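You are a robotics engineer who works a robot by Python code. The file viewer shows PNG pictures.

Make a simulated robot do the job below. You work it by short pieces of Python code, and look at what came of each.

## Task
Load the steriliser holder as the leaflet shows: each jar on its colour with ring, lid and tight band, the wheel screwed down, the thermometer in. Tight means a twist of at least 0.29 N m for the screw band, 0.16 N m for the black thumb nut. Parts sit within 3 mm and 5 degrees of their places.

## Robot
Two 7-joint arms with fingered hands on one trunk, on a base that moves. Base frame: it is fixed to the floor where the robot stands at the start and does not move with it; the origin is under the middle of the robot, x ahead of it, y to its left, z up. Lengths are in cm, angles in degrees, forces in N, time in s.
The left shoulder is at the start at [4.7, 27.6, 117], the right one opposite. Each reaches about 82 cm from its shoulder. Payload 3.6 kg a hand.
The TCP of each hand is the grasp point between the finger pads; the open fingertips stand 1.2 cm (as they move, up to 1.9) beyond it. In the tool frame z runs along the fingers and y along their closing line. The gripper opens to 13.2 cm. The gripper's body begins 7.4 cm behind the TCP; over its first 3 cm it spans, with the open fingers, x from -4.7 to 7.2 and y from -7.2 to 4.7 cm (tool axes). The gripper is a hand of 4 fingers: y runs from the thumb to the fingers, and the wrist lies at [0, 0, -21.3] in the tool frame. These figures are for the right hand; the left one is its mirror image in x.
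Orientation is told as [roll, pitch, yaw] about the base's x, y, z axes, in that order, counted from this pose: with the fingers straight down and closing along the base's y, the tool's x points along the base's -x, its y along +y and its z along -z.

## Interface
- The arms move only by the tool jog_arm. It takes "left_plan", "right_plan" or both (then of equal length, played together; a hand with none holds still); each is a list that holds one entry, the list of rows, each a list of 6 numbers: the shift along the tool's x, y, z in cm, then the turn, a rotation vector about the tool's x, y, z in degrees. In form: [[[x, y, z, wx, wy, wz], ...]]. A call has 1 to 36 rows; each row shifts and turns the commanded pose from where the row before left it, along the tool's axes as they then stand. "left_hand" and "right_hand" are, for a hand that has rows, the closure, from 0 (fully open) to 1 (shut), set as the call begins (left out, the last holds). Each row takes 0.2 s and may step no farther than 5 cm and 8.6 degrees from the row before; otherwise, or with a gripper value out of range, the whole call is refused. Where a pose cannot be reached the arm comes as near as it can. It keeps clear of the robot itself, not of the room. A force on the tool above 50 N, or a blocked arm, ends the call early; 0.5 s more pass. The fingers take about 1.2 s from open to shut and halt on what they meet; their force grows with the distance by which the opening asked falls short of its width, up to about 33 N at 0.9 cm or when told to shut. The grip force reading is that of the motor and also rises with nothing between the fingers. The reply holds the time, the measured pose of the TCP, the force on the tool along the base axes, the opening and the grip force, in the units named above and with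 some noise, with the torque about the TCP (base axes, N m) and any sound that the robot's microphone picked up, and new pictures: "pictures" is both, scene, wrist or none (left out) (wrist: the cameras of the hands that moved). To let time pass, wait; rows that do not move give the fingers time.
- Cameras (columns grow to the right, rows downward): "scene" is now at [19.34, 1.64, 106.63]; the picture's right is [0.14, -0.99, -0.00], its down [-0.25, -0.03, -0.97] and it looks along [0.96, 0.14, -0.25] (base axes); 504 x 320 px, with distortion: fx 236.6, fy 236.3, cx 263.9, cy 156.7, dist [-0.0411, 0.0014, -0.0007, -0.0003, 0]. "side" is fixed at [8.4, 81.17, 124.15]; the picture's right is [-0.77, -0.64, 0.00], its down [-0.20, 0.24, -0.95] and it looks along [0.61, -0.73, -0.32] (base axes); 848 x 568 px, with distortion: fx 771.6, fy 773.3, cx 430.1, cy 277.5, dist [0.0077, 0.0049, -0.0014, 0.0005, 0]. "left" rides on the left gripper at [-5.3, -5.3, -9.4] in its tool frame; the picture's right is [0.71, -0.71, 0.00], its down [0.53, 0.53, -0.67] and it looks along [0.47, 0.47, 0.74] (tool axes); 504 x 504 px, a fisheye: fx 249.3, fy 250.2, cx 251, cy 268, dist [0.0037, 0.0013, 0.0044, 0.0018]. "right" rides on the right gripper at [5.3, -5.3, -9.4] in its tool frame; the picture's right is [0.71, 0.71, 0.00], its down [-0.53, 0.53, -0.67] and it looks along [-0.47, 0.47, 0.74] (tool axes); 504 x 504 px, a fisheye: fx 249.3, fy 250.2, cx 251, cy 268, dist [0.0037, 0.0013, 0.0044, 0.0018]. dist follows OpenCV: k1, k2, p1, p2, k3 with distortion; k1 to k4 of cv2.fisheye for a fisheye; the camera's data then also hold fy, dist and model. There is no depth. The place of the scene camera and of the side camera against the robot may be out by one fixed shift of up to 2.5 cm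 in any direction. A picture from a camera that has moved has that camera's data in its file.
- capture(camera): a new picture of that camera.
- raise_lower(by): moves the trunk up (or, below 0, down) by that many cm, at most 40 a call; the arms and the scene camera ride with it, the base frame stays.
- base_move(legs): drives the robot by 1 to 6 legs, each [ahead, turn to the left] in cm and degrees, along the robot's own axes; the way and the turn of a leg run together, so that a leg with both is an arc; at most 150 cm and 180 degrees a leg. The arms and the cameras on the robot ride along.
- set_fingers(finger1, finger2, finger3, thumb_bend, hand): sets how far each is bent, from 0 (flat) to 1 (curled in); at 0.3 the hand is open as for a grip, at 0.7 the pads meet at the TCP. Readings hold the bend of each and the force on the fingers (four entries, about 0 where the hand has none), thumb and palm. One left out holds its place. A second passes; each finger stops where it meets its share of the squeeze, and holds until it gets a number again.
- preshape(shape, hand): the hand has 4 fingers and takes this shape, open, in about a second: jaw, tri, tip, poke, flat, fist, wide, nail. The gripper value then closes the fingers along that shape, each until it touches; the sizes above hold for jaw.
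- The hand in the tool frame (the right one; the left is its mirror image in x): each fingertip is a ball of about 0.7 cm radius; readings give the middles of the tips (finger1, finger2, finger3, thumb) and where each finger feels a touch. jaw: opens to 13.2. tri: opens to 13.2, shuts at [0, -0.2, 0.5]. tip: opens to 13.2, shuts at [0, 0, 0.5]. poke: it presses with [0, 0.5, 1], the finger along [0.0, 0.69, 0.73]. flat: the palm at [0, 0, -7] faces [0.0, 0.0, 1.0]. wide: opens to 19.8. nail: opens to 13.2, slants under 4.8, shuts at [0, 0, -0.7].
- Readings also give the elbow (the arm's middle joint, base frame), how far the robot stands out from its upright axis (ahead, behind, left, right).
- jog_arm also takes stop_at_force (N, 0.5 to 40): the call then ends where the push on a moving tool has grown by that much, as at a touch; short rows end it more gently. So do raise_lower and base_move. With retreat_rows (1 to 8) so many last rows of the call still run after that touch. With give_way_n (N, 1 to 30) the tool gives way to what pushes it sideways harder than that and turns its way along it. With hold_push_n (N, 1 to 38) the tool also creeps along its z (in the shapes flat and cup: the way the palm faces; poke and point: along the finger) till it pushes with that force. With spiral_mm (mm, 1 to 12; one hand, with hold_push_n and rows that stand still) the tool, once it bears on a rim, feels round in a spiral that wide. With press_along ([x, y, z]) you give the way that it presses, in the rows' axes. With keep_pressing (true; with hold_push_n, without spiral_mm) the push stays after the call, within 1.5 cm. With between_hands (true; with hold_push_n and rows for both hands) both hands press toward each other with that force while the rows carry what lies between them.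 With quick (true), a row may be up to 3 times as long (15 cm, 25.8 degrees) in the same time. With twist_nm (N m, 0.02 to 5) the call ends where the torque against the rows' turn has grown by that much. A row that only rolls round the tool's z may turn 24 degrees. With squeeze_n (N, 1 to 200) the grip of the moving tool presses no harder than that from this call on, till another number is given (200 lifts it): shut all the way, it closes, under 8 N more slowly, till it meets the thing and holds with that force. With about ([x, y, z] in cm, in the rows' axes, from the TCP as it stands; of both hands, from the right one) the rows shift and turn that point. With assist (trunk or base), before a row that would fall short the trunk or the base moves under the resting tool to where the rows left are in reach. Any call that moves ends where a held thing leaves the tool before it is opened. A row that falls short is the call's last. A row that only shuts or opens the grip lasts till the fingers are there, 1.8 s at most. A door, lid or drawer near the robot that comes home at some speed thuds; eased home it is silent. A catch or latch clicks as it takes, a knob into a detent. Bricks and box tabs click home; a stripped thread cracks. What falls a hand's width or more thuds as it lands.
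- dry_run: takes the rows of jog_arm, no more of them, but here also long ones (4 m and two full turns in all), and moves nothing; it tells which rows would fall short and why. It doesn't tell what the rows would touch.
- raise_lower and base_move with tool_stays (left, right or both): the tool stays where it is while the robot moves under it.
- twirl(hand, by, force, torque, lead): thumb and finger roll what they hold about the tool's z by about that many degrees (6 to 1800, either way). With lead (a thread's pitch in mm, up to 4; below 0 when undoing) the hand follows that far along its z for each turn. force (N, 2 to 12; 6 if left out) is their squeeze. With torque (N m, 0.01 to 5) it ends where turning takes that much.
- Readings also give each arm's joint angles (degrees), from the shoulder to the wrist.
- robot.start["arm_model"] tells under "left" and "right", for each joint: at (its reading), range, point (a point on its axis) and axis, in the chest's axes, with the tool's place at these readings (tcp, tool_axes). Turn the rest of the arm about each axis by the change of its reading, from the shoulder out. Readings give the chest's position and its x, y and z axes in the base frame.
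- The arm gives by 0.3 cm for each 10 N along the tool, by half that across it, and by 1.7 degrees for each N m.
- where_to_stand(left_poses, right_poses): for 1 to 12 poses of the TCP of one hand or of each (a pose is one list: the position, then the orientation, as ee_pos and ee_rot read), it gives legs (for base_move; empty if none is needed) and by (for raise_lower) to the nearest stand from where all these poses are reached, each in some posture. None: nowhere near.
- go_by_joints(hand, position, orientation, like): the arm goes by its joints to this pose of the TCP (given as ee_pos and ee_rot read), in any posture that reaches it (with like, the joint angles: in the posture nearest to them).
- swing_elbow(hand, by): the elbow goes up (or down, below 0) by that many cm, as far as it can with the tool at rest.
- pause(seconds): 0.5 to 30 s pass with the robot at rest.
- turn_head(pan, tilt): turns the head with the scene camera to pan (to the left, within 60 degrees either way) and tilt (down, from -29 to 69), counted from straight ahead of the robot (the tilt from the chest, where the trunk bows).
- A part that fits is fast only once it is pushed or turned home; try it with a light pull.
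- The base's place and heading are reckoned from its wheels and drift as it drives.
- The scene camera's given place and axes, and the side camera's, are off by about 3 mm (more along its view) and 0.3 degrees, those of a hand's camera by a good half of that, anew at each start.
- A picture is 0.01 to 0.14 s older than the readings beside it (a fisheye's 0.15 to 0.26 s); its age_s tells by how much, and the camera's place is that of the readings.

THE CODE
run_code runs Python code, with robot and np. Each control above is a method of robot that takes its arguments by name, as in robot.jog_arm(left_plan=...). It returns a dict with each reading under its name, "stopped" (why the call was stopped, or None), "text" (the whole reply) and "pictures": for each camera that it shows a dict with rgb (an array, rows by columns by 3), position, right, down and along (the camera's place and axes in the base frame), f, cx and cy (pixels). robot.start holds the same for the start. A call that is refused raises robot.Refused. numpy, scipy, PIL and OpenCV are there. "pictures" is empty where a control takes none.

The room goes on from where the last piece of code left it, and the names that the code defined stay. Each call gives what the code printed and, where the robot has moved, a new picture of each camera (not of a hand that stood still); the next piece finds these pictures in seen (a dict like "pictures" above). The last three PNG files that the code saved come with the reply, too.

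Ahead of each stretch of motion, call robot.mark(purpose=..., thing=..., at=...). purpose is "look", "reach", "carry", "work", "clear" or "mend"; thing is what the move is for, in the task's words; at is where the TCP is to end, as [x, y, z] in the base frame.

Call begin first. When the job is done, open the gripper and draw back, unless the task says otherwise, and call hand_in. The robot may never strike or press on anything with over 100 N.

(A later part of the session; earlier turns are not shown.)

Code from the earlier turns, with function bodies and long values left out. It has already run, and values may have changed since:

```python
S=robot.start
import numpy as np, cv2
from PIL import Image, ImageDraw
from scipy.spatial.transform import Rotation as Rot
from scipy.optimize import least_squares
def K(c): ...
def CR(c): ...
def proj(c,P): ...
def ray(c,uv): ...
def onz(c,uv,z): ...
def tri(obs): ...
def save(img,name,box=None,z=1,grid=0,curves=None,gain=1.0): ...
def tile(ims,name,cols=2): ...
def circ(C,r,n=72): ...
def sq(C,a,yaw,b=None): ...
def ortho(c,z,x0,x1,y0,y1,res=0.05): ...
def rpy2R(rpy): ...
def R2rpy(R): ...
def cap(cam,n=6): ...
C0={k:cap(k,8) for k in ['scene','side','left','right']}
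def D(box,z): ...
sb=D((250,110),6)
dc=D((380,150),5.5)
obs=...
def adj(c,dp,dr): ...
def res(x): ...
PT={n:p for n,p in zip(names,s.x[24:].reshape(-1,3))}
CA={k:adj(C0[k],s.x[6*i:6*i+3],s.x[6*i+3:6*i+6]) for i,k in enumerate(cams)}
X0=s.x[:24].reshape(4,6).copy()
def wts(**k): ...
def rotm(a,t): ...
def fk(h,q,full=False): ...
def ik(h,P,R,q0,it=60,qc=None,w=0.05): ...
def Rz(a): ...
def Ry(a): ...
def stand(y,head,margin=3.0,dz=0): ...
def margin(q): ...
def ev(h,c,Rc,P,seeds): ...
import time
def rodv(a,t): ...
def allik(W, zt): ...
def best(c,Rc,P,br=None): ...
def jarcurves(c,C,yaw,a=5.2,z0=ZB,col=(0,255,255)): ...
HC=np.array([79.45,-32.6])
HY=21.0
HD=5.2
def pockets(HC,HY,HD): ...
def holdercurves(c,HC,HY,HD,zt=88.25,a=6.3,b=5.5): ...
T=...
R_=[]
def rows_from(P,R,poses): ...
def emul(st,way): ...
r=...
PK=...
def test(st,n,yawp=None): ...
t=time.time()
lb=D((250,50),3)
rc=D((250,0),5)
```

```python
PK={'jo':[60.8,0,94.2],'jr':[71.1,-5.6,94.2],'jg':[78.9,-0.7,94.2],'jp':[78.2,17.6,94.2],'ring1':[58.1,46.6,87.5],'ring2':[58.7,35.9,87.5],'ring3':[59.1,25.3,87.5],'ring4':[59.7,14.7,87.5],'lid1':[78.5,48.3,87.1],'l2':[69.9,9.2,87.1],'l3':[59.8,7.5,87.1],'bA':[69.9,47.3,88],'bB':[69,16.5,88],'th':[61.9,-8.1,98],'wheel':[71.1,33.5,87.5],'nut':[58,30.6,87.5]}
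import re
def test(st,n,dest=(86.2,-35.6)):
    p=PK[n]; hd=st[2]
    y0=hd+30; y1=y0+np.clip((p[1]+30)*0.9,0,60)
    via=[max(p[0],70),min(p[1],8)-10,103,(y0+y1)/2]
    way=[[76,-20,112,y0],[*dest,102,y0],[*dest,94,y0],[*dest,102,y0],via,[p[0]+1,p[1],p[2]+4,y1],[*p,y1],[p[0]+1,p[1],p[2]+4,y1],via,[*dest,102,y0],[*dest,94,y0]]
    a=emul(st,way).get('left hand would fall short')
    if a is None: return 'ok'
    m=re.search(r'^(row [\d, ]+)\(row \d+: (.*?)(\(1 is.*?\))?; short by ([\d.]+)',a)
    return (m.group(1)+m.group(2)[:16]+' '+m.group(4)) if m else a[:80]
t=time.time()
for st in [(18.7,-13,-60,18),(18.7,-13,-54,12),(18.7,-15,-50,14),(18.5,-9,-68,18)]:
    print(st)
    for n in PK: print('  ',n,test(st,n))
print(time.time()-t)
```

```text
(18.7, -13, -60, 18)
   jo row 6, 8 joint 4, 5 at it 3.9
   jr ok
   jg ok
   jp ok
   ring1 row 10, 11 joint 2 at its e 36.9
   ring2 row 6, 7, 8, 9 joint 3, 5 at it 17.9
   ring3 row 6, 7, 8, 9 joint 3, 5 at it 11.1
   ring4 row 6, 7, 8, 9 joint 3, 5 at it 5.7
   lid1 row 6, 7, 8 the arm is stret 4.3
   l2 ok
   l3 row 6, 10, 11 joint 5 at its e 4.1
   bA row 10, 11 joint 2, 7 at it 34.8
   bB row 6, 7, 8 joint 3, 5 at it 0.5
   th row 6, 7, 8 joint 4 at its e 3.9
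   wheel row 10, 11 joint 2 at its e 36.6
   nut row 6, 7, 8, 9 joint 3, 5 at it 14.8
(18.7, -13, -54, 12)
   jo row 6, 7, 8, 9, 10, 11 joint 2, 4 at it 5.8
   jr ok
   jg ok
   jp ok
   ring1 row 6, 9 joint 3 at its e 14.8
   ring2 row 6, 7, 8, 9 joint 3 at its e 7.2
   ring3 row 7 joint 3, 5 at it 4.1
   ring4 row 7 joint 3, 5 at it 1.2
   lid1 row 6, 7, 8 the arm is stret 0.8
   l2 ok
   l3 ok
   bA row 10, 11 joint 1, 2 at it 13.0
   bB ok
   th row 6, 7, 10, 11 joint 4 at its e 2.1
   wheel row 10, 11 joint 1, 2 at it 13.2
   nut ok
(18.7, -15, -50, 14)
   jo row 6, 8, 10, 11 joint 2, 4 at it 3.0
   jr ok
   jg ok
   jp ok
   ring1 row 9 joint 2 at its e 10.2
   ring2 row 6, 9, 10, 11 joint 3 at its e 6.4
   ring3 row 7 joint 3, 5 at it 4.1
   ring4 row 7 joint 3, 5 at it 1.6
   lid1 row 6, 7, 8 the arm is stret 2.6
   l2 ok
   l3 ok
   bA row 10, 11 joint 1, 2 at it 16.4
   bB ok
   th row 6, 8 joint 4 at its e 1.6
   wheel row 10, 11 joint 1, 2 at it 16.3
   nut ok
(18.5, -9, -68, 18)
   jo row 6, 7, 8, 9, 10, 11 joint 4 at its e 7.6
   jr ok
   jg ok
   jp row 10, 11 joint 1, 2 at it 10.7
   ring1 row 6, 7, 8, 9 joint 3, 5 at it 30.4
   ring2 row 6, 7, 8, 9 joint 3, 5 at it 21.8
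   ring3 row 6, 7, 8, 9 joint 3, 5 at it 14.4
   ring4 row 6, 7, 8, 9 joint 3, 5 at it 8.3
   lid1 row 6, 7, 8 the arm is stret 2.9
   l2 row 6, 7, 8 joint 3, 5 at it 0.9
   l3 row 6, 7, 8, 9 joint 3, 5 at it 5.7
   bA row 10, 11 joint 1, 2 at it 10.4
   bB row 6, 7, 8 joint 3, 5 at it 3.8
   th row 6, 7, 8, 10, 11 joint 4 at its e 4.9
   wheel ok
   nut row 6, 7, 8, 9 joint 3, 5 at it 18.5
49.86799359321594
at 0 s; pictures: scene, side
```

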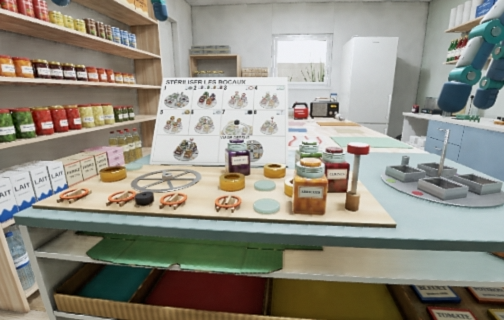

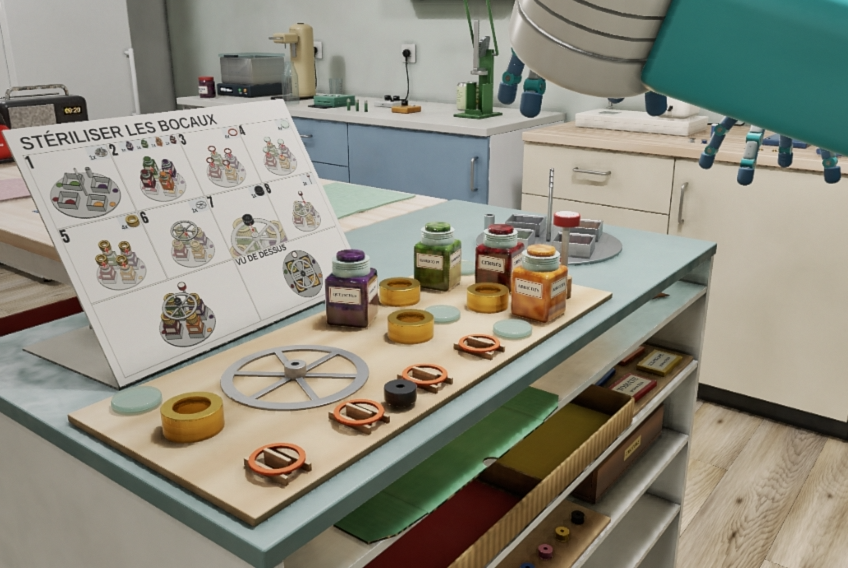

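```python
def short(a):
    if a is None: return 'ok'
    m=re.search(r'^(row [\d, ]+)\(row \d+: (.*?)(\(1 is.*?\))?; short by ([\d.]+)',a)
    return (m.group(1)+m.group(2)[:16]+' '+m.group(4)) if m else a[:80]
def testp(st,n):
    p=PK[n]; hd=st[2]; y0=hd+30; y1=y0+30
    home=list(np.array([st[0],st[1],0])+Rz(hd)@np.array([48,35,104.]))
    way=[[*home,y0],[p[0],p[1],p[2]+7,y1],[*p,y1],[p[0],p[1],p[2]+7,y1],[*home,y0]]
    return short(emul(st,way).get('left hand would fall short'))
for st in [(18.7,-11,-30,8),(17.7,-12,-36,8)]:
    print(st)
    for n in ['jo','ring1','ring2','ring3','ring4','lid1','bA','wheel','nut','th']: print('  ',n,testp(st,n))
for st in [(18.7,-11,-56,8),(17.7,-10,-55,8)]:
    print(st)
    for n in ['jr','jg','jp','l2','l3','bB','nut','ring3','ring4']: print('  ',n,test(st,n))
    print('   tube',short(emul(st,[[76,-20,112,-26],[89.7,-28.7,108,-26],[89.7,-28.7,97,-26]]).get('left hand would fall short')))
```

```text
(18.7, -11, -30, 8)
   jo ok
   ring1 ok
   ring2 ok
   ring3 ok
   ring4 ok
   lid1 ok
   bA ok
   wheel ok
   nut ok
   th ok
(17.7, -12, -36, 8)
   jo ok
   ring1 ok
   ring2 ok
   ring3 ok
   ring4 ok
   lid1 ok
   bA ok
   wheel ok
   nut ok
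   th ok
(18.7, -11, -56, 8)
   jr ok
   jg ok
   jp ok
   l2 ok
   l3 row 6, 7, 8, 9 joint 2, 4 at it 13.2
   bB ok
   nut row 6, 7, 9, 10 joint 2, 4 at it 29.4
   ring3 row 6, 9 joint 2, 4 at it 24.4
   ring4 row 6, 7, 8, 9 joint 2, 4 at it 16.8
   tube ok
(17.7, -10, -55, 8)
   jr ok
   jg ok
   jp ok
   l2 ok
   l3 row 6, 7, 8, 9 joint 2, 4 at it 10.1
   bB ok
   nut row 7 joint 3 at its e 2.7
   ring3 ok
   ring4 row 6, 7, 8, 9 joint 2, 4 at it 13.5
   tube ok
at 0 s; pictures: scene, side
```

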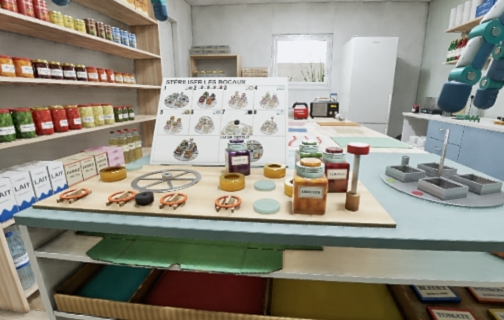

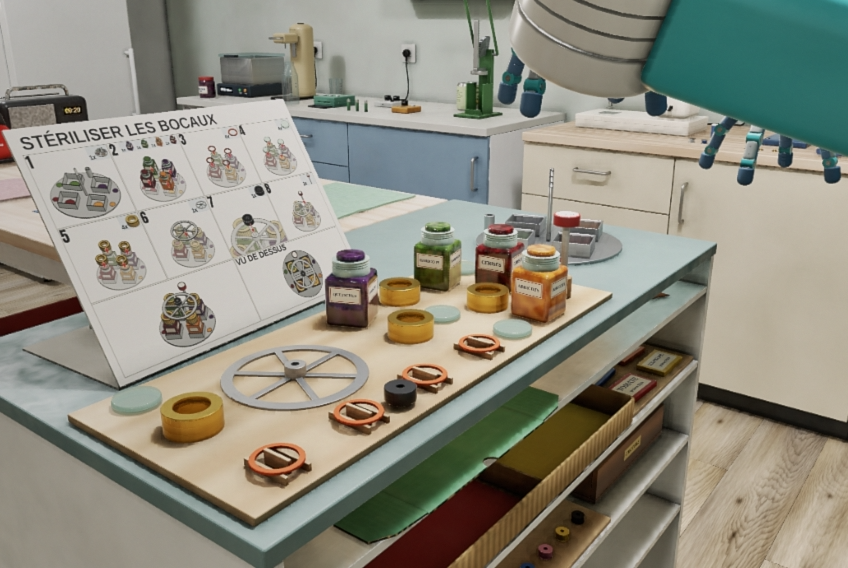

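```python
LOG=[]; ST=dict(S)
KEYS=['clock','stopped','left_ee_pos','left_ee_rot','left_contact_force','left_wrist_torque','left_opening','left_finger_force','left_finger forces','left_fingertips','left_joint angles']
def rec(r,show=True,keys=KEYS):
    global ST
    LOG.append({k:v for k,v in r.items() if k!='pictures'}); ST=r
    if show:
        for k in keys:
            if k in r: print(k.replace('left_',''),r[k],end='; ')
        extra=[k for k in r if k not in S and k not in keys]
        for k in extra: print('\n  *',k,r[k],end='')
        print()
    return r
robot.mark(purpose='reach',thing='orange jar',at=[60.8,0,94.2])
r=rec(robot.raise_lower(by=8))
r=rec(robot.base_move(legs=[[0,-30.5],[21.6,0]]))
print(r['text'])
r=rec(robot.turn_head(pan=48,tilt=27),False)
print(r['head pan, tilt'])
```

```text
clock 1.5; stopped None; ee_pos [45.04, 20.45, 125.31]; ee_rot [0.0, 0.0, 0.0]; contact_force [0.3, 0.1, 0.0]; wrist_torque [-0.02, -0.02, -0.01]; opening 13.19; finger_force 0.0; finger forces [0.0, 0.0, 0.1, 0.1, 0.0, 0.0]; fingertips [[-7.24, -0.02, 0.54], [-0.06, 7.26, 0.5], [7.28, 0.0, 0.54], [-0.03, -7.33, 0.49]]; joint angles [95.6, 53.0, -52.8, 89.6, -74.6, 115.2, -27.2]; 
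clock 5.3; stopped None; ee_pos [68.37, -14.04, 125.54]; ee_rot [0.0, 0.1, -29.7]; contact_force [-0.5, 0.8, 0.2]; wrist_torque [-0.01, 0.0, -0.01]; opening 13.19; finger_force 0.0; finger forces [0.0, 0.0, 0.1, 0.0, 0.0, 0.0]; fingertips [[-7.24, -0.02, 0.54], [-0.06, 7.26, 0.5], [7.28, 0.0, 0.54], [-0.03, -7.33, 0.49]]; joint angles [95.7, 53.0, -52.8, 89.7, -74.5, 115.3, -27.0]; 
clock: 5.3
left_ee_pos: [68.37, -14.04, 125.54]
left_ee_rot: [0.0, 0.1, -29.7]
left_contact_force: [-0.5, 0.8, 0.2]
left_wrist_torque: [-0.01, 0.0, -0.01]
left_opening: 13.19
left_finger_force: 0.0
left_shape: jaw
left_bend: [0.3, 0.3, 0.3, 0.3]
left_finger forces: [0.0, 0.0, 0.1, 0.0, 0.0, 0.0]
left_fingertips: [[-7.24, -0.02, 0.54], [-0.06, 7.26, 0.5], [7.28, 0.0, 0.54], [-0.03, -7.33, 0.49]]
left_joint angles: [95.7, 53.0, -52.8, 89.7, -74.5, 115.3, -27.0]
left_elbow: [66.63, 11.9, 133.89]
right_ee_pos: [45.17, -42.22, 114.88]
right_ee_rot: [0.1, 0.1, -29.6]
right_contact_force: [0.8, 0.8, 0.1]
right_wrist_torque: [0.01, 0.0, 0.01]
right_opening: 13.19
right_finger_force: 0.1
right_shape: jaw
right_bend: [0.3, 0.3, 0.3, 0.3]
right_finger forces: [0.0, 0.0, 0.0, 0.0, 0.0, 0.0]
right_fingertips: [[7.26, -0.02, 0.49], [-0.08, 7.15, 0.58], [-7.23, 0.0, 0.5], [-0.09, -7.3, 0.52]]
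right_joint angles: [79.8, 47.2, -46.8, 112.1, 98.7, -111.4, -7.9]
right_elbow: [26.25, -61.73, 125.4]
trunk travel left (down, up): [-50.6, 17.0]
robot x, y, heading: [19.06, -9.43, -29.6]
stands out: [53.0, 26.0, 49.3, 48.8]
chest position: [19.55, -9.46, 122.9]
chest axes: [[0.8682, -0.4961, -0.0099], [0.4961, 0.8683, 0.0001], [0.0086, -0.0051, 1.0]]
head pan, tilt: [8.0, 14.3]
[48.0, 27.0]
at 7 s; pictures: scene, right, left, side
```

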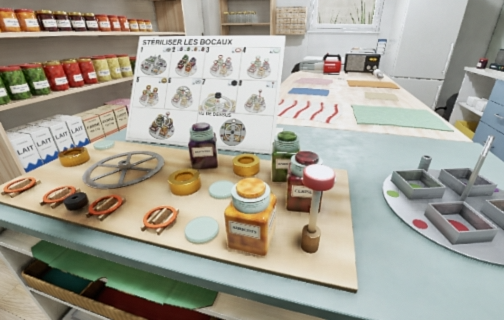

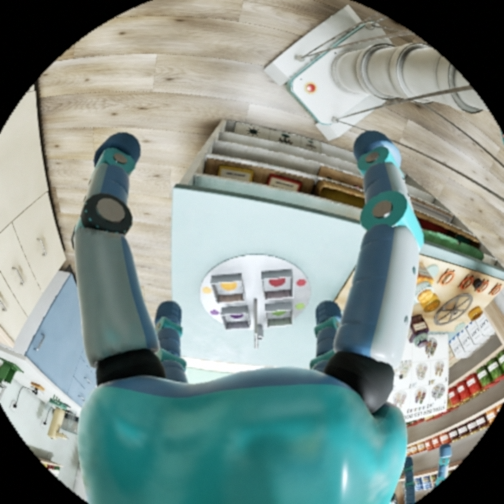

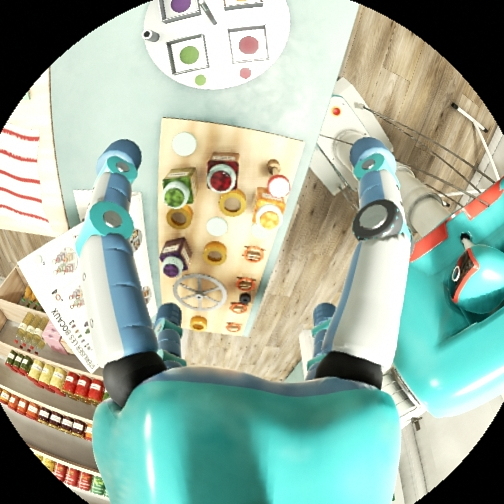

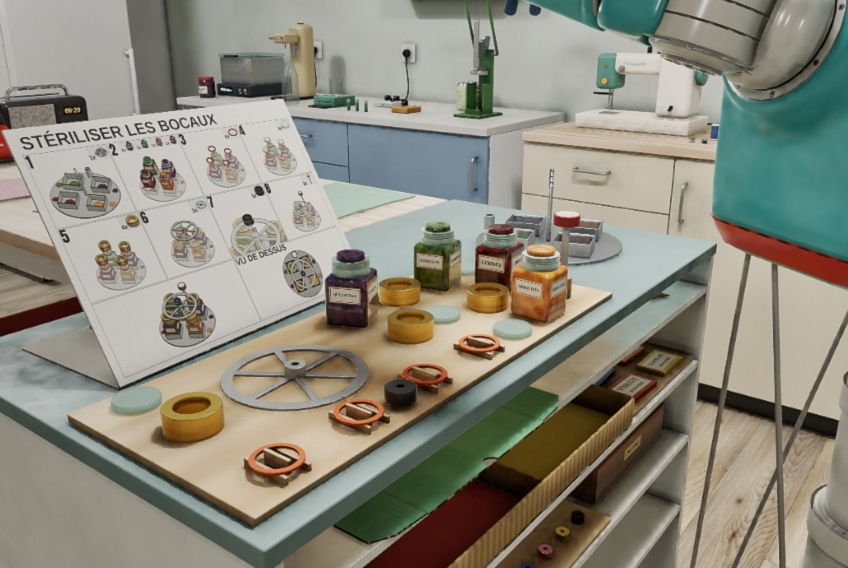

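```python
C1={k:cap(k,8) for k in ['scene','left','right']}
print({k:(C1[k]['position'],C1[k]['along']) for k in C1})
def marks(c,col=(255,0,255),names=None): return [(proj(c,PT[n])[None],col) for n in (names or PT)]
def rel_adj(c,c0,x):
    # carry the mount error found at the start over to this picture (in the camera's own axes)
    M=CR(c).T@CR(c0); return adj(c,M@x[:3],M@x[3:])
c=rel_adj(C1['left'],C0['left'],X0[2])
save(c,'a.png',(145,110,315,345),6,grid=0,curves=marks(c))
save(c,'b.png',(130,0,300,100),8,grid=0,curves=marks(c)+holdercurves(c,HC,HY,HD))
c=rel_adj(C1['right'],C0['right'],X0[3])
save(c,'c.png',(190,245,320,355),8,grid=0,curves=marks(c)+holdercurves(c,HC,HY,HD))
```

```text
{'scene': (array([ 36.71,  -9.51, 112.26]), array([ 0.85,  0.28, -0.45])), 'left': (array([ 70.38, -21.12, 134.77]), array([-0.18,  0.65, -0.74])), 'right': (array([ 37.8 , -44.41, 124.24]), array([ 0.64,  0.18, -0.74]))}
at 7 s; pictures: a.png, b.png, c.png
```

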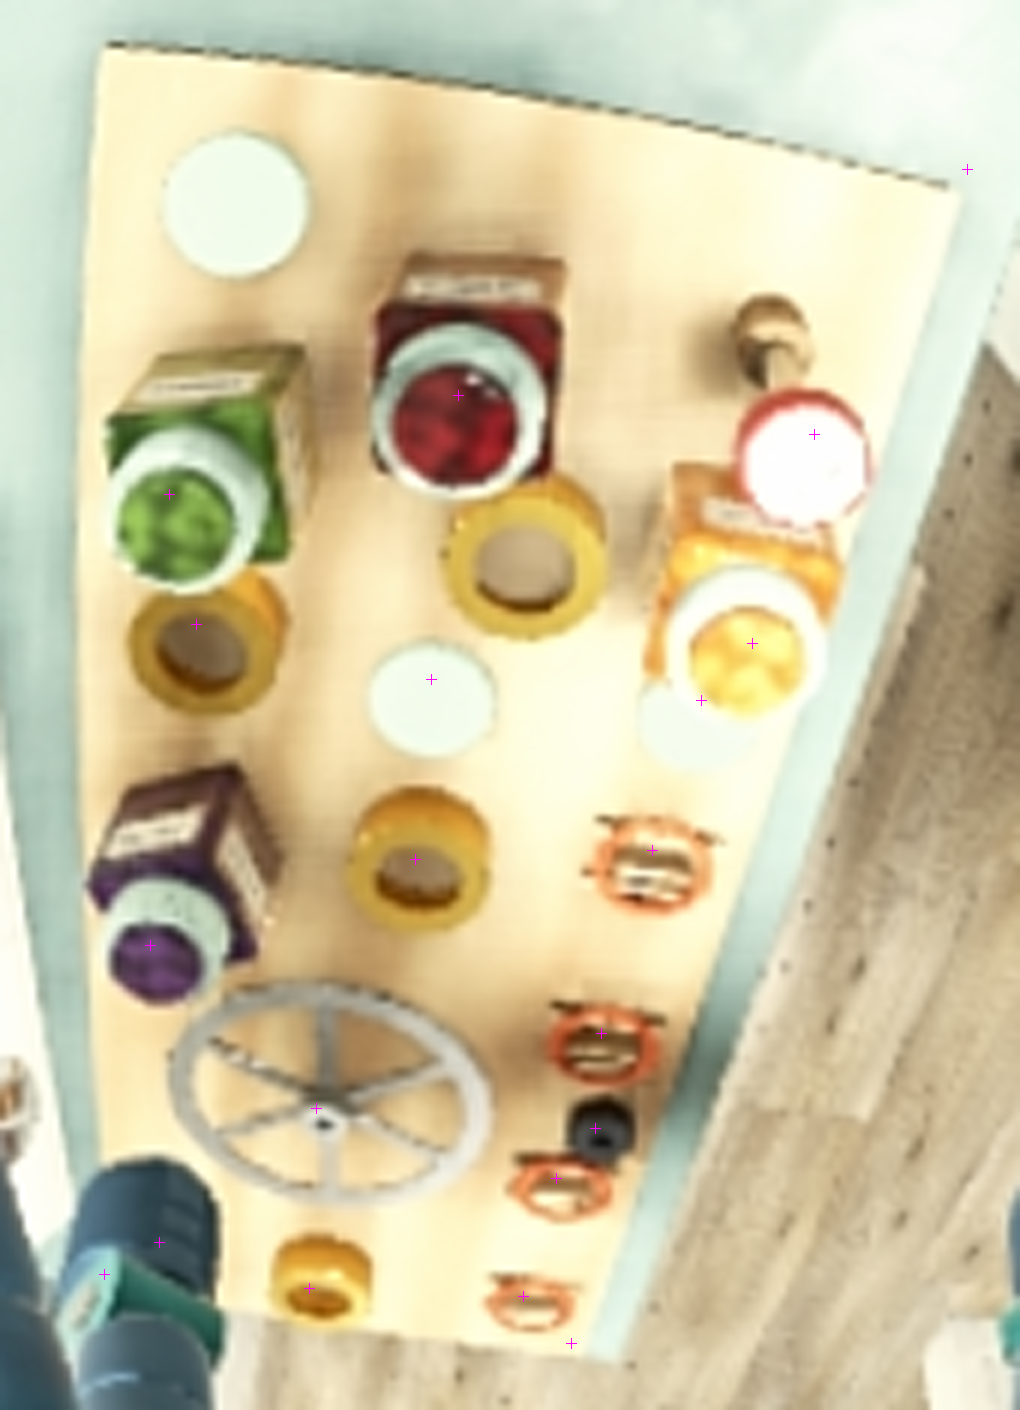

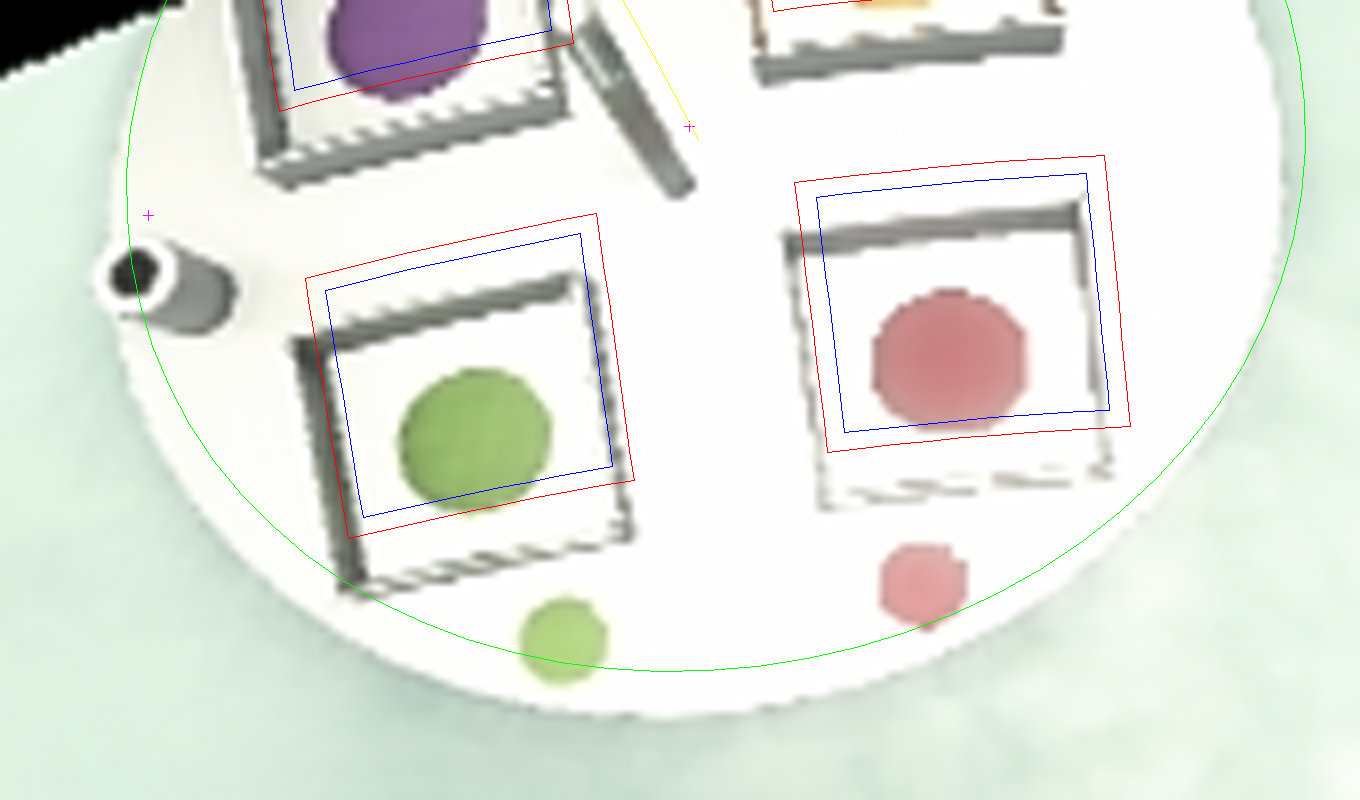

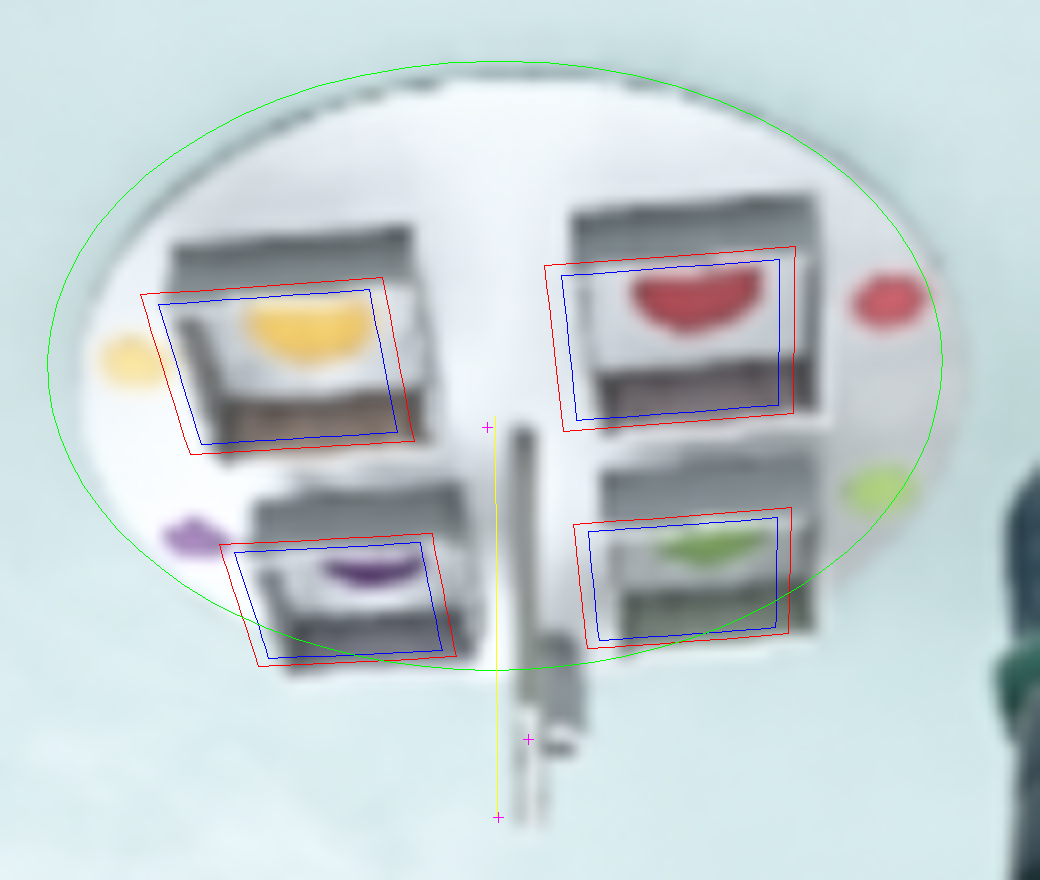

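```python
lib2=r'''
from scipy.ndimage import gaussian_filter, map_coordinates
def grads(c,s=0.7):
    key='_g%.2f'%s
    if key not in c:
        a=np.asarray(c['rgb'],np.float32)
        c[key]=(np.stack([gaussian_filter(a[...,k],s,order=(0,1)) for k in range(3)],-1),np.stack([gaussian_filter(a[...,k],s,order=(1,0)) for k in range(3)],-1))
    return c[key]
def samp(a,uv):
    sh=uv.shape[:-1]; m=uv.reshape(-1,2).astype(np.float32); n=len(m); pad=(-n)%1000
    m=np.concatenate([m,np.zeros((pad,2),np.float32)]).reshape(-1,1000,2)
    o=cv2.remap(a,m[...,0].copy(),m[...,1].copy(),cv2.INTER_CUBIC)
    return o.reshape(-1,a.shape[2])[:n].reshape(sh+(a.shape[2],))
def edgeresp(c,uv,nrm,col=None):
    gx,gy=grads(c); g=samp(gx,uv)*nrm[...,0:1]+samp(gy,uv)*nrm[...,1:2]
    if col is None: return np.linalg.norm(g,axis=-1)
    col=np.asarray(col,float); return np.maximum(g@(col/np.linalg.norm(col)),0)
def findedges(c,P,N,w,col=None,thr=3.0):
    # P: 3D points, T: 3D tangents given as N (outward normals in the plane) -> edge pixels
    uv=proj(c,P); T=np.cross([0,0,1.],N); t=proj(c,P+0.02*T)-uv; t/=np.linalg.norm(t,axis=1)[:,None]
    n=np.stack([t[:,1],-t[:,0]],1); o=proj(c,P+0.02*N)-uv; n*=np.sign((n*o).sum(1))[:,None]
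    s=np.arange(-w,w+1e-6,0.125); g=edgeresp(c,uv[:,None]+s[None,:,None]*n[:,None],n[:,None],col)
    gg=g.copy(); pk=np.zeros_like(g,bool); pk[:,1:-1]=(g[:,1:-1]>=g[:,:-2])&(g[:,1:-1]>=g[:,2:])
    gg=np.where(pk,g*np.exp(-0.5*(s/(w*0.8))**2),0); i=gg.argmax(1); st=g[np.arange(len(i)),i]
    ok=(gg.max(1)>0)&(st>thr)&(uv[:,0]>2)&(uv[:,1]>2)&(uv[:,0]<c['rgb'].shape[1]-3)&(uv[:,1]<c['rgb'].shape[0]-3)
    return uv+s[i][:,None]*n,n,ok,st
def arcs(c,C,arc,n=120):
    # arc in degrees, counted from the direction that points from the circle to the camera
    d=c['position']-C; a0=np.arctan2(d[1],d[0])
    if arc is None: t=np.linspace(0,2*np.pi,n,endpoint=False)
    else:
        arc=np.reshape(arc,(-1,2)); t=np.concatenate([np.radians(np.arange(a,b,360/n)) for a,b in arc])
    t=t+a0; return np.stack([np.cos(t),np.sin(t),0*t],1)
def fitcircs(c,C,rings,search=0.0,free_r=False,free_z=False,w=2.0,thr=3.0):
    # rings: list of (radius, dz, arc, colour direction of the outward gradient or None); all share one upright axis
    C=np.array(C,float); rings=[tuple(r)+(None,)*(4-len(r)) for r in rings]
    Ns=[arcs(c,C,r[2]) for r in rings]; rad=np.array([r[0] for r in rings],float)
    if search>0:
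        px=np.linalg.norm(C-c['position'])/c['f']; g=np.arange(-search,search+1e-6,max(px*0.8,search/25)); G=np.array([(a,b,0) for a in g for b in g]); sc=0
        for r,N in zip(rings,Ns):
            N=N[::3]; P=C+[0,0,r[1]]+r[0]*N; uv=proj(c,P); t=proj(c,P+0.02*np.cross([0,0,1.],N))-uv; t/=np.linalg.norm(t,axis=1)[:,None]
            n=np.stack([t[:,1],-t[:,0]],1); n*=np.sign((n*(proj(c,P+0.02*N)-uv)).sum(1))[:,None]
            sc=sc+np.sqrt(edgeresp(c,proj(c,P[None]+G[:,None]),n[None],r[3])).sum(1)
        C=C+G[np.argmax(sc)]
    for ww in (w,w,max(w*0.6,1.0)):
        E=[findedges(c,C+[0,0,r[1]]+ra*N,N,ww,r[3],thr) for r,ra,N in zip(rings,rad,Ns)]
        def un(x):
            Cx=C+[x[0],x[1],x[2] if free_z else 0]; return Cx,(rad+x[3:] if free_r else rad)
        def f(x):
            Cx,ra=un(x)
            return np.concatenate([(((proj(c,Cx+[0,0,r[1]]+q*N)-e[0])*e[1]).sum(1))[e[2]] for r,q,N,e in zip(rings,ra,Ns,E)]+[x*1e-3])
        s=least_squares(f,np.zeros(3+len(rad)),loss='cauchy',f_scale=0.4); C,rad=un(s.x)
    r_=s.fun[:-len(s.x)]; inl=np.abs(r_)<0.7
    pts=np.concatenate([e[0][e[2]] for e in E])
    return dict(C=C,r=rad,inl=inl.sum()/sum(len(N) for N in Ns),rms=float(np.sqrt(np.mean(r_[inl]**2))) if inl.any() else 9,uv=proj(c,C),pts=pts[inl],
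      curves=[(proj(c,C+[0,0,r[1]]+q*circ([0,0,0],1)),(0,120,255)) for r,q in zip(rings,rad)])
def showfit(c,fs,size=380,pad=1.3,extra=()):
    if isinstance(fs,dict): fs=[fs]
    cv=[x for f in fs for x in f['curves']]+list(extra); a=np.concatenate([np.reshape(x[0],(-1,2)) for x in cv]); m=(a.min(0)+a.max(0))/2; h=max((a.max(0)-a.min(0)).max()/2*pad,6)
    box=[int(m[0]-h),int(m[1]-h),int(m[0]-h)+int(2*h),int(m[1]-h)+int(2*h)]; z=size/int(2*h)
    im=save(c,None,box,z,curves=cv); dr=ImageDraw.Draw(im); b0=np.maximum(box[:2],0)
    for f in fs:
        for p in f['pts'][::2]:
            X,Y=(p-b0+.5)*z-.5; dr.point((X,Y),fill=(255,0,0)); dr.point((X+1,Y),fill=(255,0,0))
    return im
'''
open('lib2.py','w').write(lib2); exec(lib2)
la=D((145,110),6); lb2=D((130,0),8); rb=D((190,245),8)
OBS={}  # (picture id) -> {name: uv}
PICS={'scene0':(C0['scene'],'scene',0),'side0':(C0['side'],'side',0),'left0':(C0['left'],'left',0),'right0':(C0['right'],'right',0),'left1':(C1['left'],'left',1),'right1':(C1['right'],'right',1),'scene1':(C1['scene'],'scene',1)}
for k in ['scene','side','left','right']: OBS[k+'0']={n:o[k] for n,o in obs.items() if k in o and n!='rodb'}
OBS['side0']['bD']=dc(593,768)
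OBS['left1']={n:la(*p) for n,p in dict(l4=(237,205),jr=(454,424),jg=(175,525),jo=(747,659),therm=(805,464),jp=(157,963),bD=(524,567),bC=(203,648),l2=(433,700),bB=(418,875),r4=(654,866),r3=(604,1047),nut=(602,1140),hub=(324,1124),r2=(563,1193),r1=(532,1307),bA=(320,1298),cFR=(960,190),cBR=(105,45),cFL=(615,1360)).items()}
OBS['left1'].update({n:lb2(*p) for n,p in dict(tube=(135,272),dg=(564,640),dr=(923,585),pg=(476,439),pr=(950,360)).items()})
OBS['right1']={n:rb(*p) for n,p in dict(dr=(889,300),dg=(882,490),do=(136,361),dp=(196,537),tube=(560,748),rod=(531,824)).items()}
OBS['scene0'].update({'dg':sb(845,424),'dr':sb(1005,499)})
OBS['scene1']={}
save(C1['scene'],'a.png',(0,110,260,260),6,grid=10)
save(C1['scene'],'b.png',(250,110,504,300),6,grid=10)
```

```text
at 7 s; pictures: a.png, b.png
```

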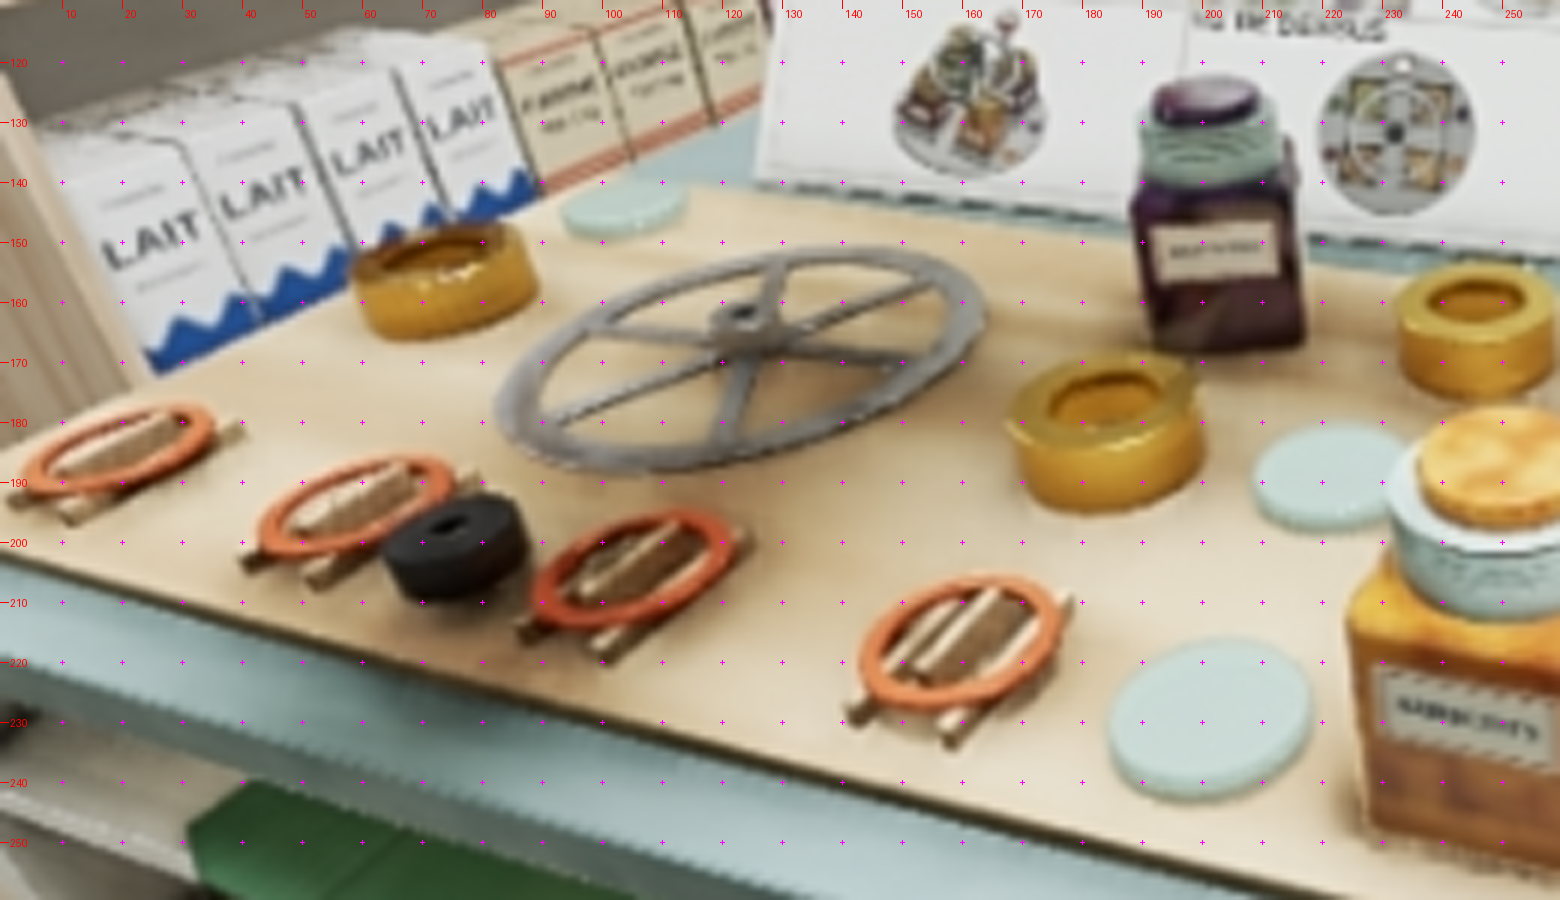

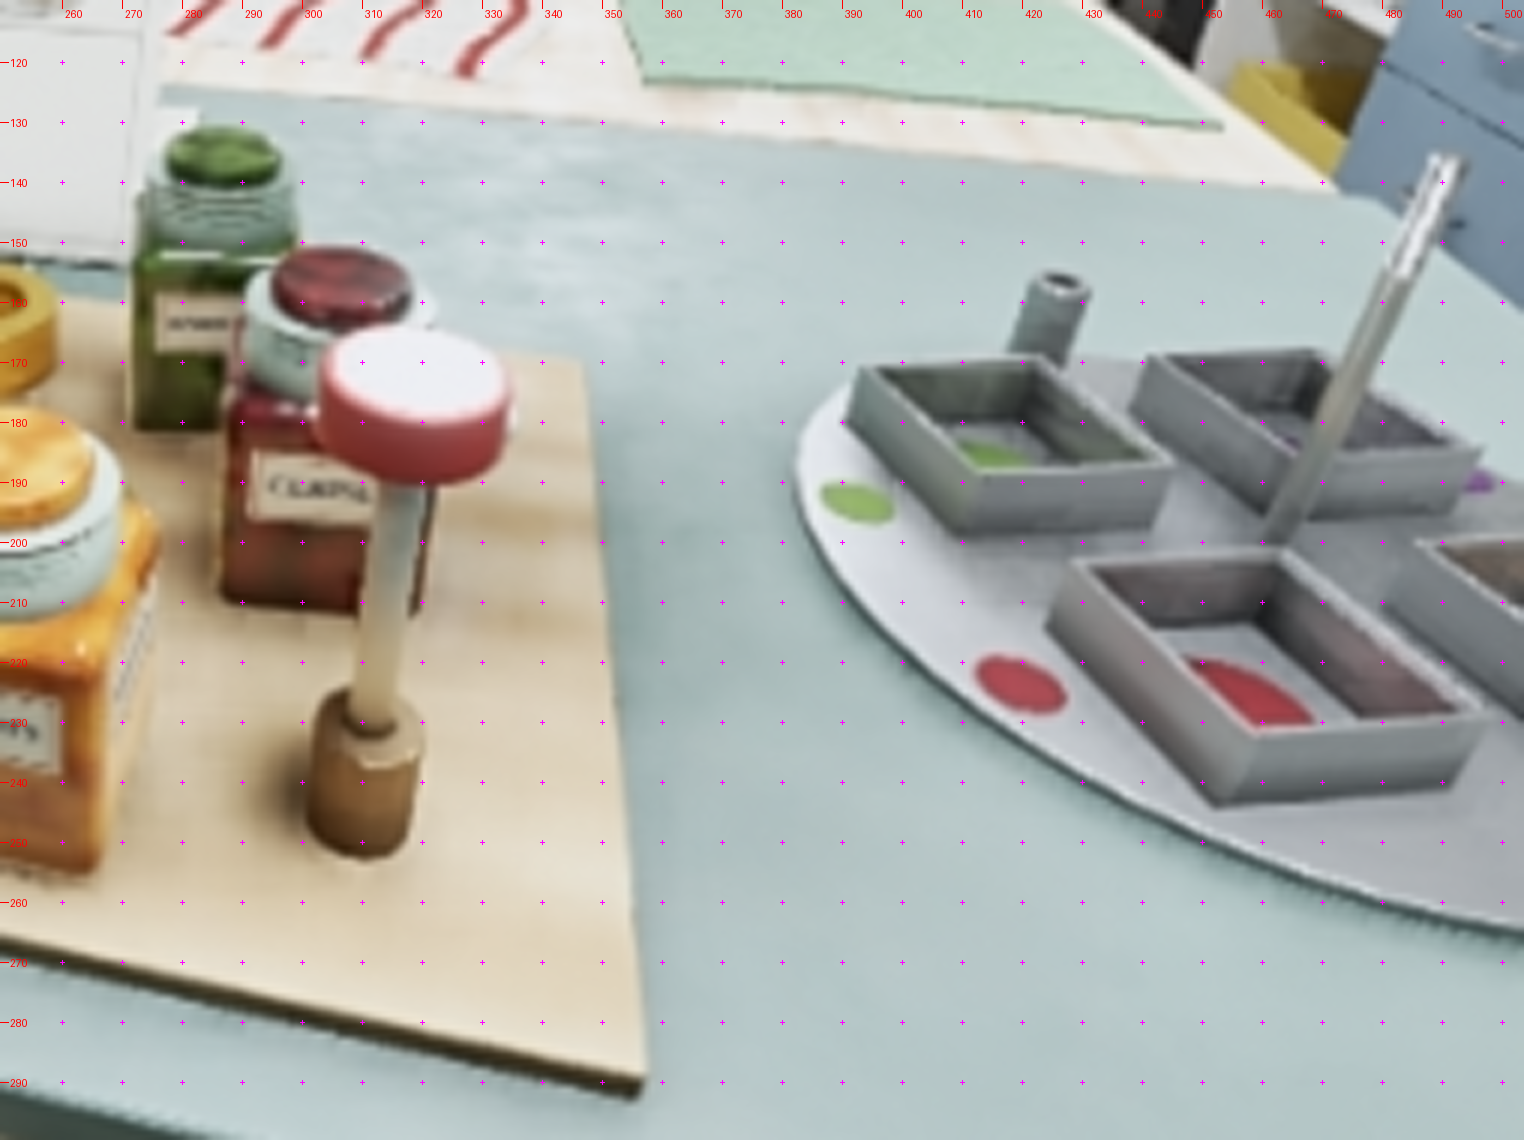

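```python
def cap(cam,n=6):
    ps=[robot.capture(camera=cam)['pictures'][cam] for i in range(n)]
    p=dict(ps[-1]); p['rgb']=np.mean([q['rgb'].astype(np.float32) for q in ps],0)
    for k in ['position','right','down','along']: p[k]=np.mean([q[k] for q in ps],0)
    p['pos_sd']=np.std([q['position'] for q in ps],0); return p
print(cap('left')['pos_sd'],cap('left')['position'],C1['left']['position'])
s1=D((0,110),6); s2=D((250,110),6)
OBS['scene1']={n:s1(*p) for n,p in dict(r1=(120,446),r2=(358,503),r3=(634,563),r4=(963,636),nut=(450,525),hub=(743,312),bA=(440,252),bB=(1105,398),bC=(1476,300),l1=(624,203),l3=(1209,712),jp=(1206,93)).items()}
OBS['scene1'].update({n:s2(*p) for n,p in dict(jg=(223,149),jr=(341,275),therm=(416,374),cFR=(647,1075),cBR=(581,361),dg=(857,503),dr=(1021,685),tube=(1060,281),rod=(1448,157)).items()})
EP={0:np.array([0.07,0.08,-0.1]),1:np.array(ST['robot x, y, heading'])}
CAL={'left':np.zeros(6),'right':np.zeros(6),'scene':np.zeros(9),'side':np.zeros(6)}
DR={0:np.zeros(3),1:np.zeros(3)}
def o2w(P,e,d=None):
    d=DR[e] if d is None else d; b=np.r_[EP[e][:2],0]
    return (np.asarray(P,float)-b)@Rz(d[2]).T+b+np.r_[d[:2],0]
def w2o(P,e,d=None):
    d=DR[e] if d is None else d; b=np.r_[EP[e][:2],0]
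    return (np.asarray(P,float)-b-np.r_[d[:2],0])@Rz(d[2])+b
def camO(c,kind,e,cal=None):
    x=(cal or CAL)[kind]; M=CR(c).T
    dp=M@x[:3]
    if kind=='scene': dp=dp+Rz(EP[e][2])@x[6:9]
    if kind=='side': dp=x[:3]
    return adj(c,dp,M@x[3:6])
def camW(c,kind,e,cal=None,d=None):
    o=camO(c,kind,e,cal)
    if kind=='side': return o
    d=DR[e] if d is None else d
    return adj(o,o2w(o['position'],e,d)-o['position'],[0,0,d[2]])
ZEQ=[['r1','r2','r3','r4'],['bA','bB','bC','bD'],['l1','l2','l3','l4'],['jo','jr','jg','jp'],['cFL','cFR','cBL','cBR'],['dg','dr','do','dp','pg','pr','po','pp']]
ZFIX={}
SIG={}
def BA(verbose=True,fixcal=False):
    global PT,CAL,DR
    names=sorted({n for o in OBS.values() for n in o}); eps=[e for e in DR if e!=0]; pids=list(OBS)
    for n in names:
        if n not in PT:
            ob=[(camW(*PICS[p]),OBS[p][n]) for p in pids if n in OBS[p]]
            PT[n]=tri(ob)[0] if len(ob)>1 else onz(ob[0][0],ob[0][1],85.7)
    ix={n:i for i,n in enumerate(names)}
    x0=np.r_[CAL['left'],CAL['right'],CAL['scene'],CAL['side'],np.ravel([DR[e] for e in eps]),np.ravel([PT[n] for n in names])]
    o=27+3*len(eps)
    def un(x): return {'left':x[:6],'right':x[6:12],'scene':x[12:21],'side':x[21:27]},{0:np.zeros(3),**{e:x[27+3*i:30+3*i] for i,e in enumerate(eps)}},x[o:].reshape(-1,3)
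    ob={p:([ix[n] for n in OBS[p]],np.array(list(OBS[p].values())),np.array([SIG.get((p,n),SIG.get(p,0.5)) for n in OBS[p]])) for p in pids if OBS[p]}
    lite={p:{k:v for k,v in PICS[p][0].items() if k in('position','right','down','along','f','fy','cx','cy','dist','model')} for p in ob}
    def f(x):
        cal,dr,P=un(x); r=[]
        for p,(ii,uv,sg) in ob.items():
            _,kind,e=PICS[p]; r.append(((proj(camW(lite[p],kind,e,cal,dr[e]),P[ii])-uv)/sg[:,None]).ravel())
        r+=[x[:12]/np.tile([.17,.17,.2,.17,.17,.17],2),x[12:21]/[.3,.3,.4,.3,.3,.3,1.5,1.5,1.5],x[21:27]/[1.5,1.5,1.5,.3,.3,.3],x[27:o]/5]
        for g in ZEQ:
            z=np.array([P[ix[n],2] for n in g if n in ix]); r.append((z-z.mean())/0.02)
        for n,z in ZFIX.items(): r.append([(P[ix[n],2]-z)/0.03])
        r.append((x[o:]-x0[o:])/5)
        return np.concatenate(r)
    s=least_squares(f,x0,loss='soft_l1',f_scale=1.5,max_nfev=25)
    CAL,DR,P=un(s.x); PT.update({n:P[ix[n]] for n in names})
    sd=np.sqrt(np.diag(np.linalg.inv(s.jac.T@s.jac)))
    if verbose:
        print('CAL',CAL,'sd left',sd[:6]); print('DR',DR)
        for p,(ii,uv,sg) in ob.items():
            e=np.linalg.norm(proj(camW(*PICS[p]),P[ii])-uv,axis=1); print(p,'rms %.2f'%np.sqrt(np.mean(e**2)),{n:round(v,1) for n,v in zip(OBS[p],e) if v>1.0})
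    return s
PT.pop('rodb',None)
BA()
for n in sorted(PT): print(n,PT[n])
```

```text
[0. 0. 0.] [ 70.38 -21.12 134.77] [ 70.38 -21.12 134.77]
CAL {'left': array([ 0.2 , -0.09, -0.05,  0.33,  0.1 , -0.16]), 'right': array([ 0.  ,  0.04,  0.45, -0.01,  0.3 , -0.21]), 'scene': array([-0.04, -0.16,  0.78, -0.41, -0.12, -0.19,  0.58,  0.6 , -0.18]), 'side': array([ 0.62,  1.43, -0.26, -0.15, -0.62, -0.  ])} sd left [0.2  0.16 0.17 0.11 0.14 0.14]
DR {0: array([0., 0., 0.]), 1: array([ 0.07,  0.04, -0.5 ])}
scene0 rms 0.74 {'nut': np.float64(1.9)}
side0 rms 0.35 {}
left0 rms 0.43 {}
right0 rms 0.43 {}
left1 rms 1.20 {'l4': np.float64(1.4), 'cFL': np.float64(5.5)}
right1 rms 0.44 {}
scene1 rms 0.54 {'rod': np.float64(1.1)}
bA [69.7  47.11 88.63]
bB [68.95 16.45 88.63]
bC [78.61  8.   88.63]
bD [67.75  2.06 88.63]
cBL [81.85 53.74 86.1 ]
cBR [ 85.23 -12.49  86.1 ]
cFL [53.67 52.13 86.1 ]
cFR [ 57.4  -14.2   86.09]
dg [ 79.36 -20.91  85.9 ]
do [ 79.8  -43.46  85.9 ]
dp [ 87.39 -40.54  85.9 ]
dr [ 71.82 -23.91  85.9 ]
hub [70.94 33.37 87.76]
jg [78.66 -0.44 95.34]
jo [60.84 -0.   95.35]
jp [78.02 17.58 95.33]
jr [71.06 -5.36 95.34]
l1 [78.32 48.2  86.87]
l2 [69.84  9.3  86.84]
l3 [59.81  7.48 86.87]
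l4 [79.78 -7.67 86.91]
nut [57.88 30.47 88.17]
pg [ 82.41 -25.2   85.9 ]
pr [ 72.65 -29.1   85.9 ]
r1 [57.89 46.4  87.27]
r2 [58.51 35.77 87.27]
r3 [59.06 25.17 87.27]
r4 [59.68 14.59 87.26]
rod [ 79.54 -32.12  98.91]
therm [61.87 -7.93 98.23]
tube [ 89.69 -28.12  89.76]
at 7 s; pictures: none, as the robot has not moved
```

```python
for l in LOG: print(l['left_ee_pos'],l['left_ee_rot'],l['robot x, y, heading'],l['chest position'],l['chest axes'][0],l['right_ee_pos'])
def tool_from_cam(c):
    Rt=np.array([[0.7071,-0.7071,0],[0.5265,0.5265,-0.6675],[0.472,0.472,0.7446]])
    u,s_,vt=np.linalg.svd(Rt); R=CR(c).T@(u@vt); return c['position']-R@np.array([-5.3,-5.3,-9.4]),R
for c in [C0['left'],C1['left'],seen['left']]:
    p,R=tool_from_cam(c); print(p,R2rpy(R))
print(CR(C0['left'])@rpy2R(S['left_ee_rot']))
OBS['left1'].pop('cFL'); OBS['scene0'].pop('nut')
BA()
cW=camW(*PICS['left1'])
ims=[save(ortho(cW,92.6,PT[n][0]-5,PT[n][0]+5,PT[n][1]-5,PT[n][1]+5,0.025),None) for n in ['jo','jr','jg','jp']]
JY={'jo':5,'jr':7,'jg':15,'jp':23}
for im,n in zip(ims,['jo','jr','jg','jp']):
    q=sq([0,0,0],5.4,JY[n]); ImageDraw.Draw(im).line([(200-p[1]*40,200-p[0]*40) for p in q],fill=(0,0,255))
def jarcurves(c,C,yaw,a=5.4,z0=86.0,col=(0,255,255)):
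    x,y=C[:2]; o=[]
    for z in (z0,z0+6.7): o.append((proj(c,sq([x,y,z],a,yaw)),col))
    o.append((proj(c,circ([x,y,z0+8.6],2.47)),(255,0,0))); o.append((proj(c,circ([x,y,z0+9.35],1.85)),(0,0,255)))
    return o
for pid,h in [('side0',42),('scene1',40)]:
  c=camW(*PICS[pid])
  for n in ['jo','jr','jg','jp']:
    u=proj(c,PT[n]-[0,0,4.5]); ims.append(save(c,None,(int(u[0])-h,int(u[1])-h,int(u[0])+h,int(u[1])+h),200/h,curves=jarcurves(c,PT[n],JY[n])))
tile(ims,'a.png',4)
```

```text
[45.04, 20.45, 125.31] [0.0, 0.0, 0.0] [0.07, 0.08, -0.1] [0.22, 0.05, 122.84] [0.9999, -0.0001, -0.0104] [38.77, -15.77, 114.78]
[68.37, -14.04, 125.54] [0.0, 0.1, -29.7] [19.06, -9.43, -29.6] [19.55, -9.46, 122.9] [0.8682, -0.4961, -0.0099] [45.17, -42.22, 114.88]
[68.42, -14.06, 125.49] [0.0, 0.1, -29.6] [19.05, -9.44, -29.6] [19.57, -9.47, 122.9] [0.8689, -0.4948, -0.0101] [45.14, -42.26, 114.79]
[ 45.07  20.45 117.37] [0.06 0.1  0.09]
[ 68.37 -13.87 125.4 ] [  0.11   0.17 -29.57]
[ 68.37 -13.87 125.4 ] [  0.11   0.17 -29.57]
[[ 0.71 -0.71 -0.  ]
 [ 0.53  0.52 -0.67]
 [ 0.47  0.47  0.74]]
CAL {'left': array([ 0.52, -0.18, -0.1 ,  0.28,  0.01,  0.09]), 'right': array([ 0.2 ,  0.27,  0.26, -0.05,  0.33, -0.08]), 'scene': array([-0.01, -0.12,  0.78, -0.41,  0.16, -0.12,  0.85,  0.63,  0.28]), 'side': array([ 1.98,  0.07, -0.41, -0.05, -0.07,  0.04])} sd left [0.3  0.19 0.18 0.11 0.13 0.13]
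DR {0: array([0., 0., 0.]), 1: array([-0.45,  0.47, -0.64])}
scene0 rms 0.44 {}
side0 rms 0.30 {}
left0 rms 0.39 {}
right0 rms 0.44 {}
left1 rms 0.28 {}
right1 rms 0.35 {}
scene1 rms 0.38 {}
at 7 s; pictures: a.png
```

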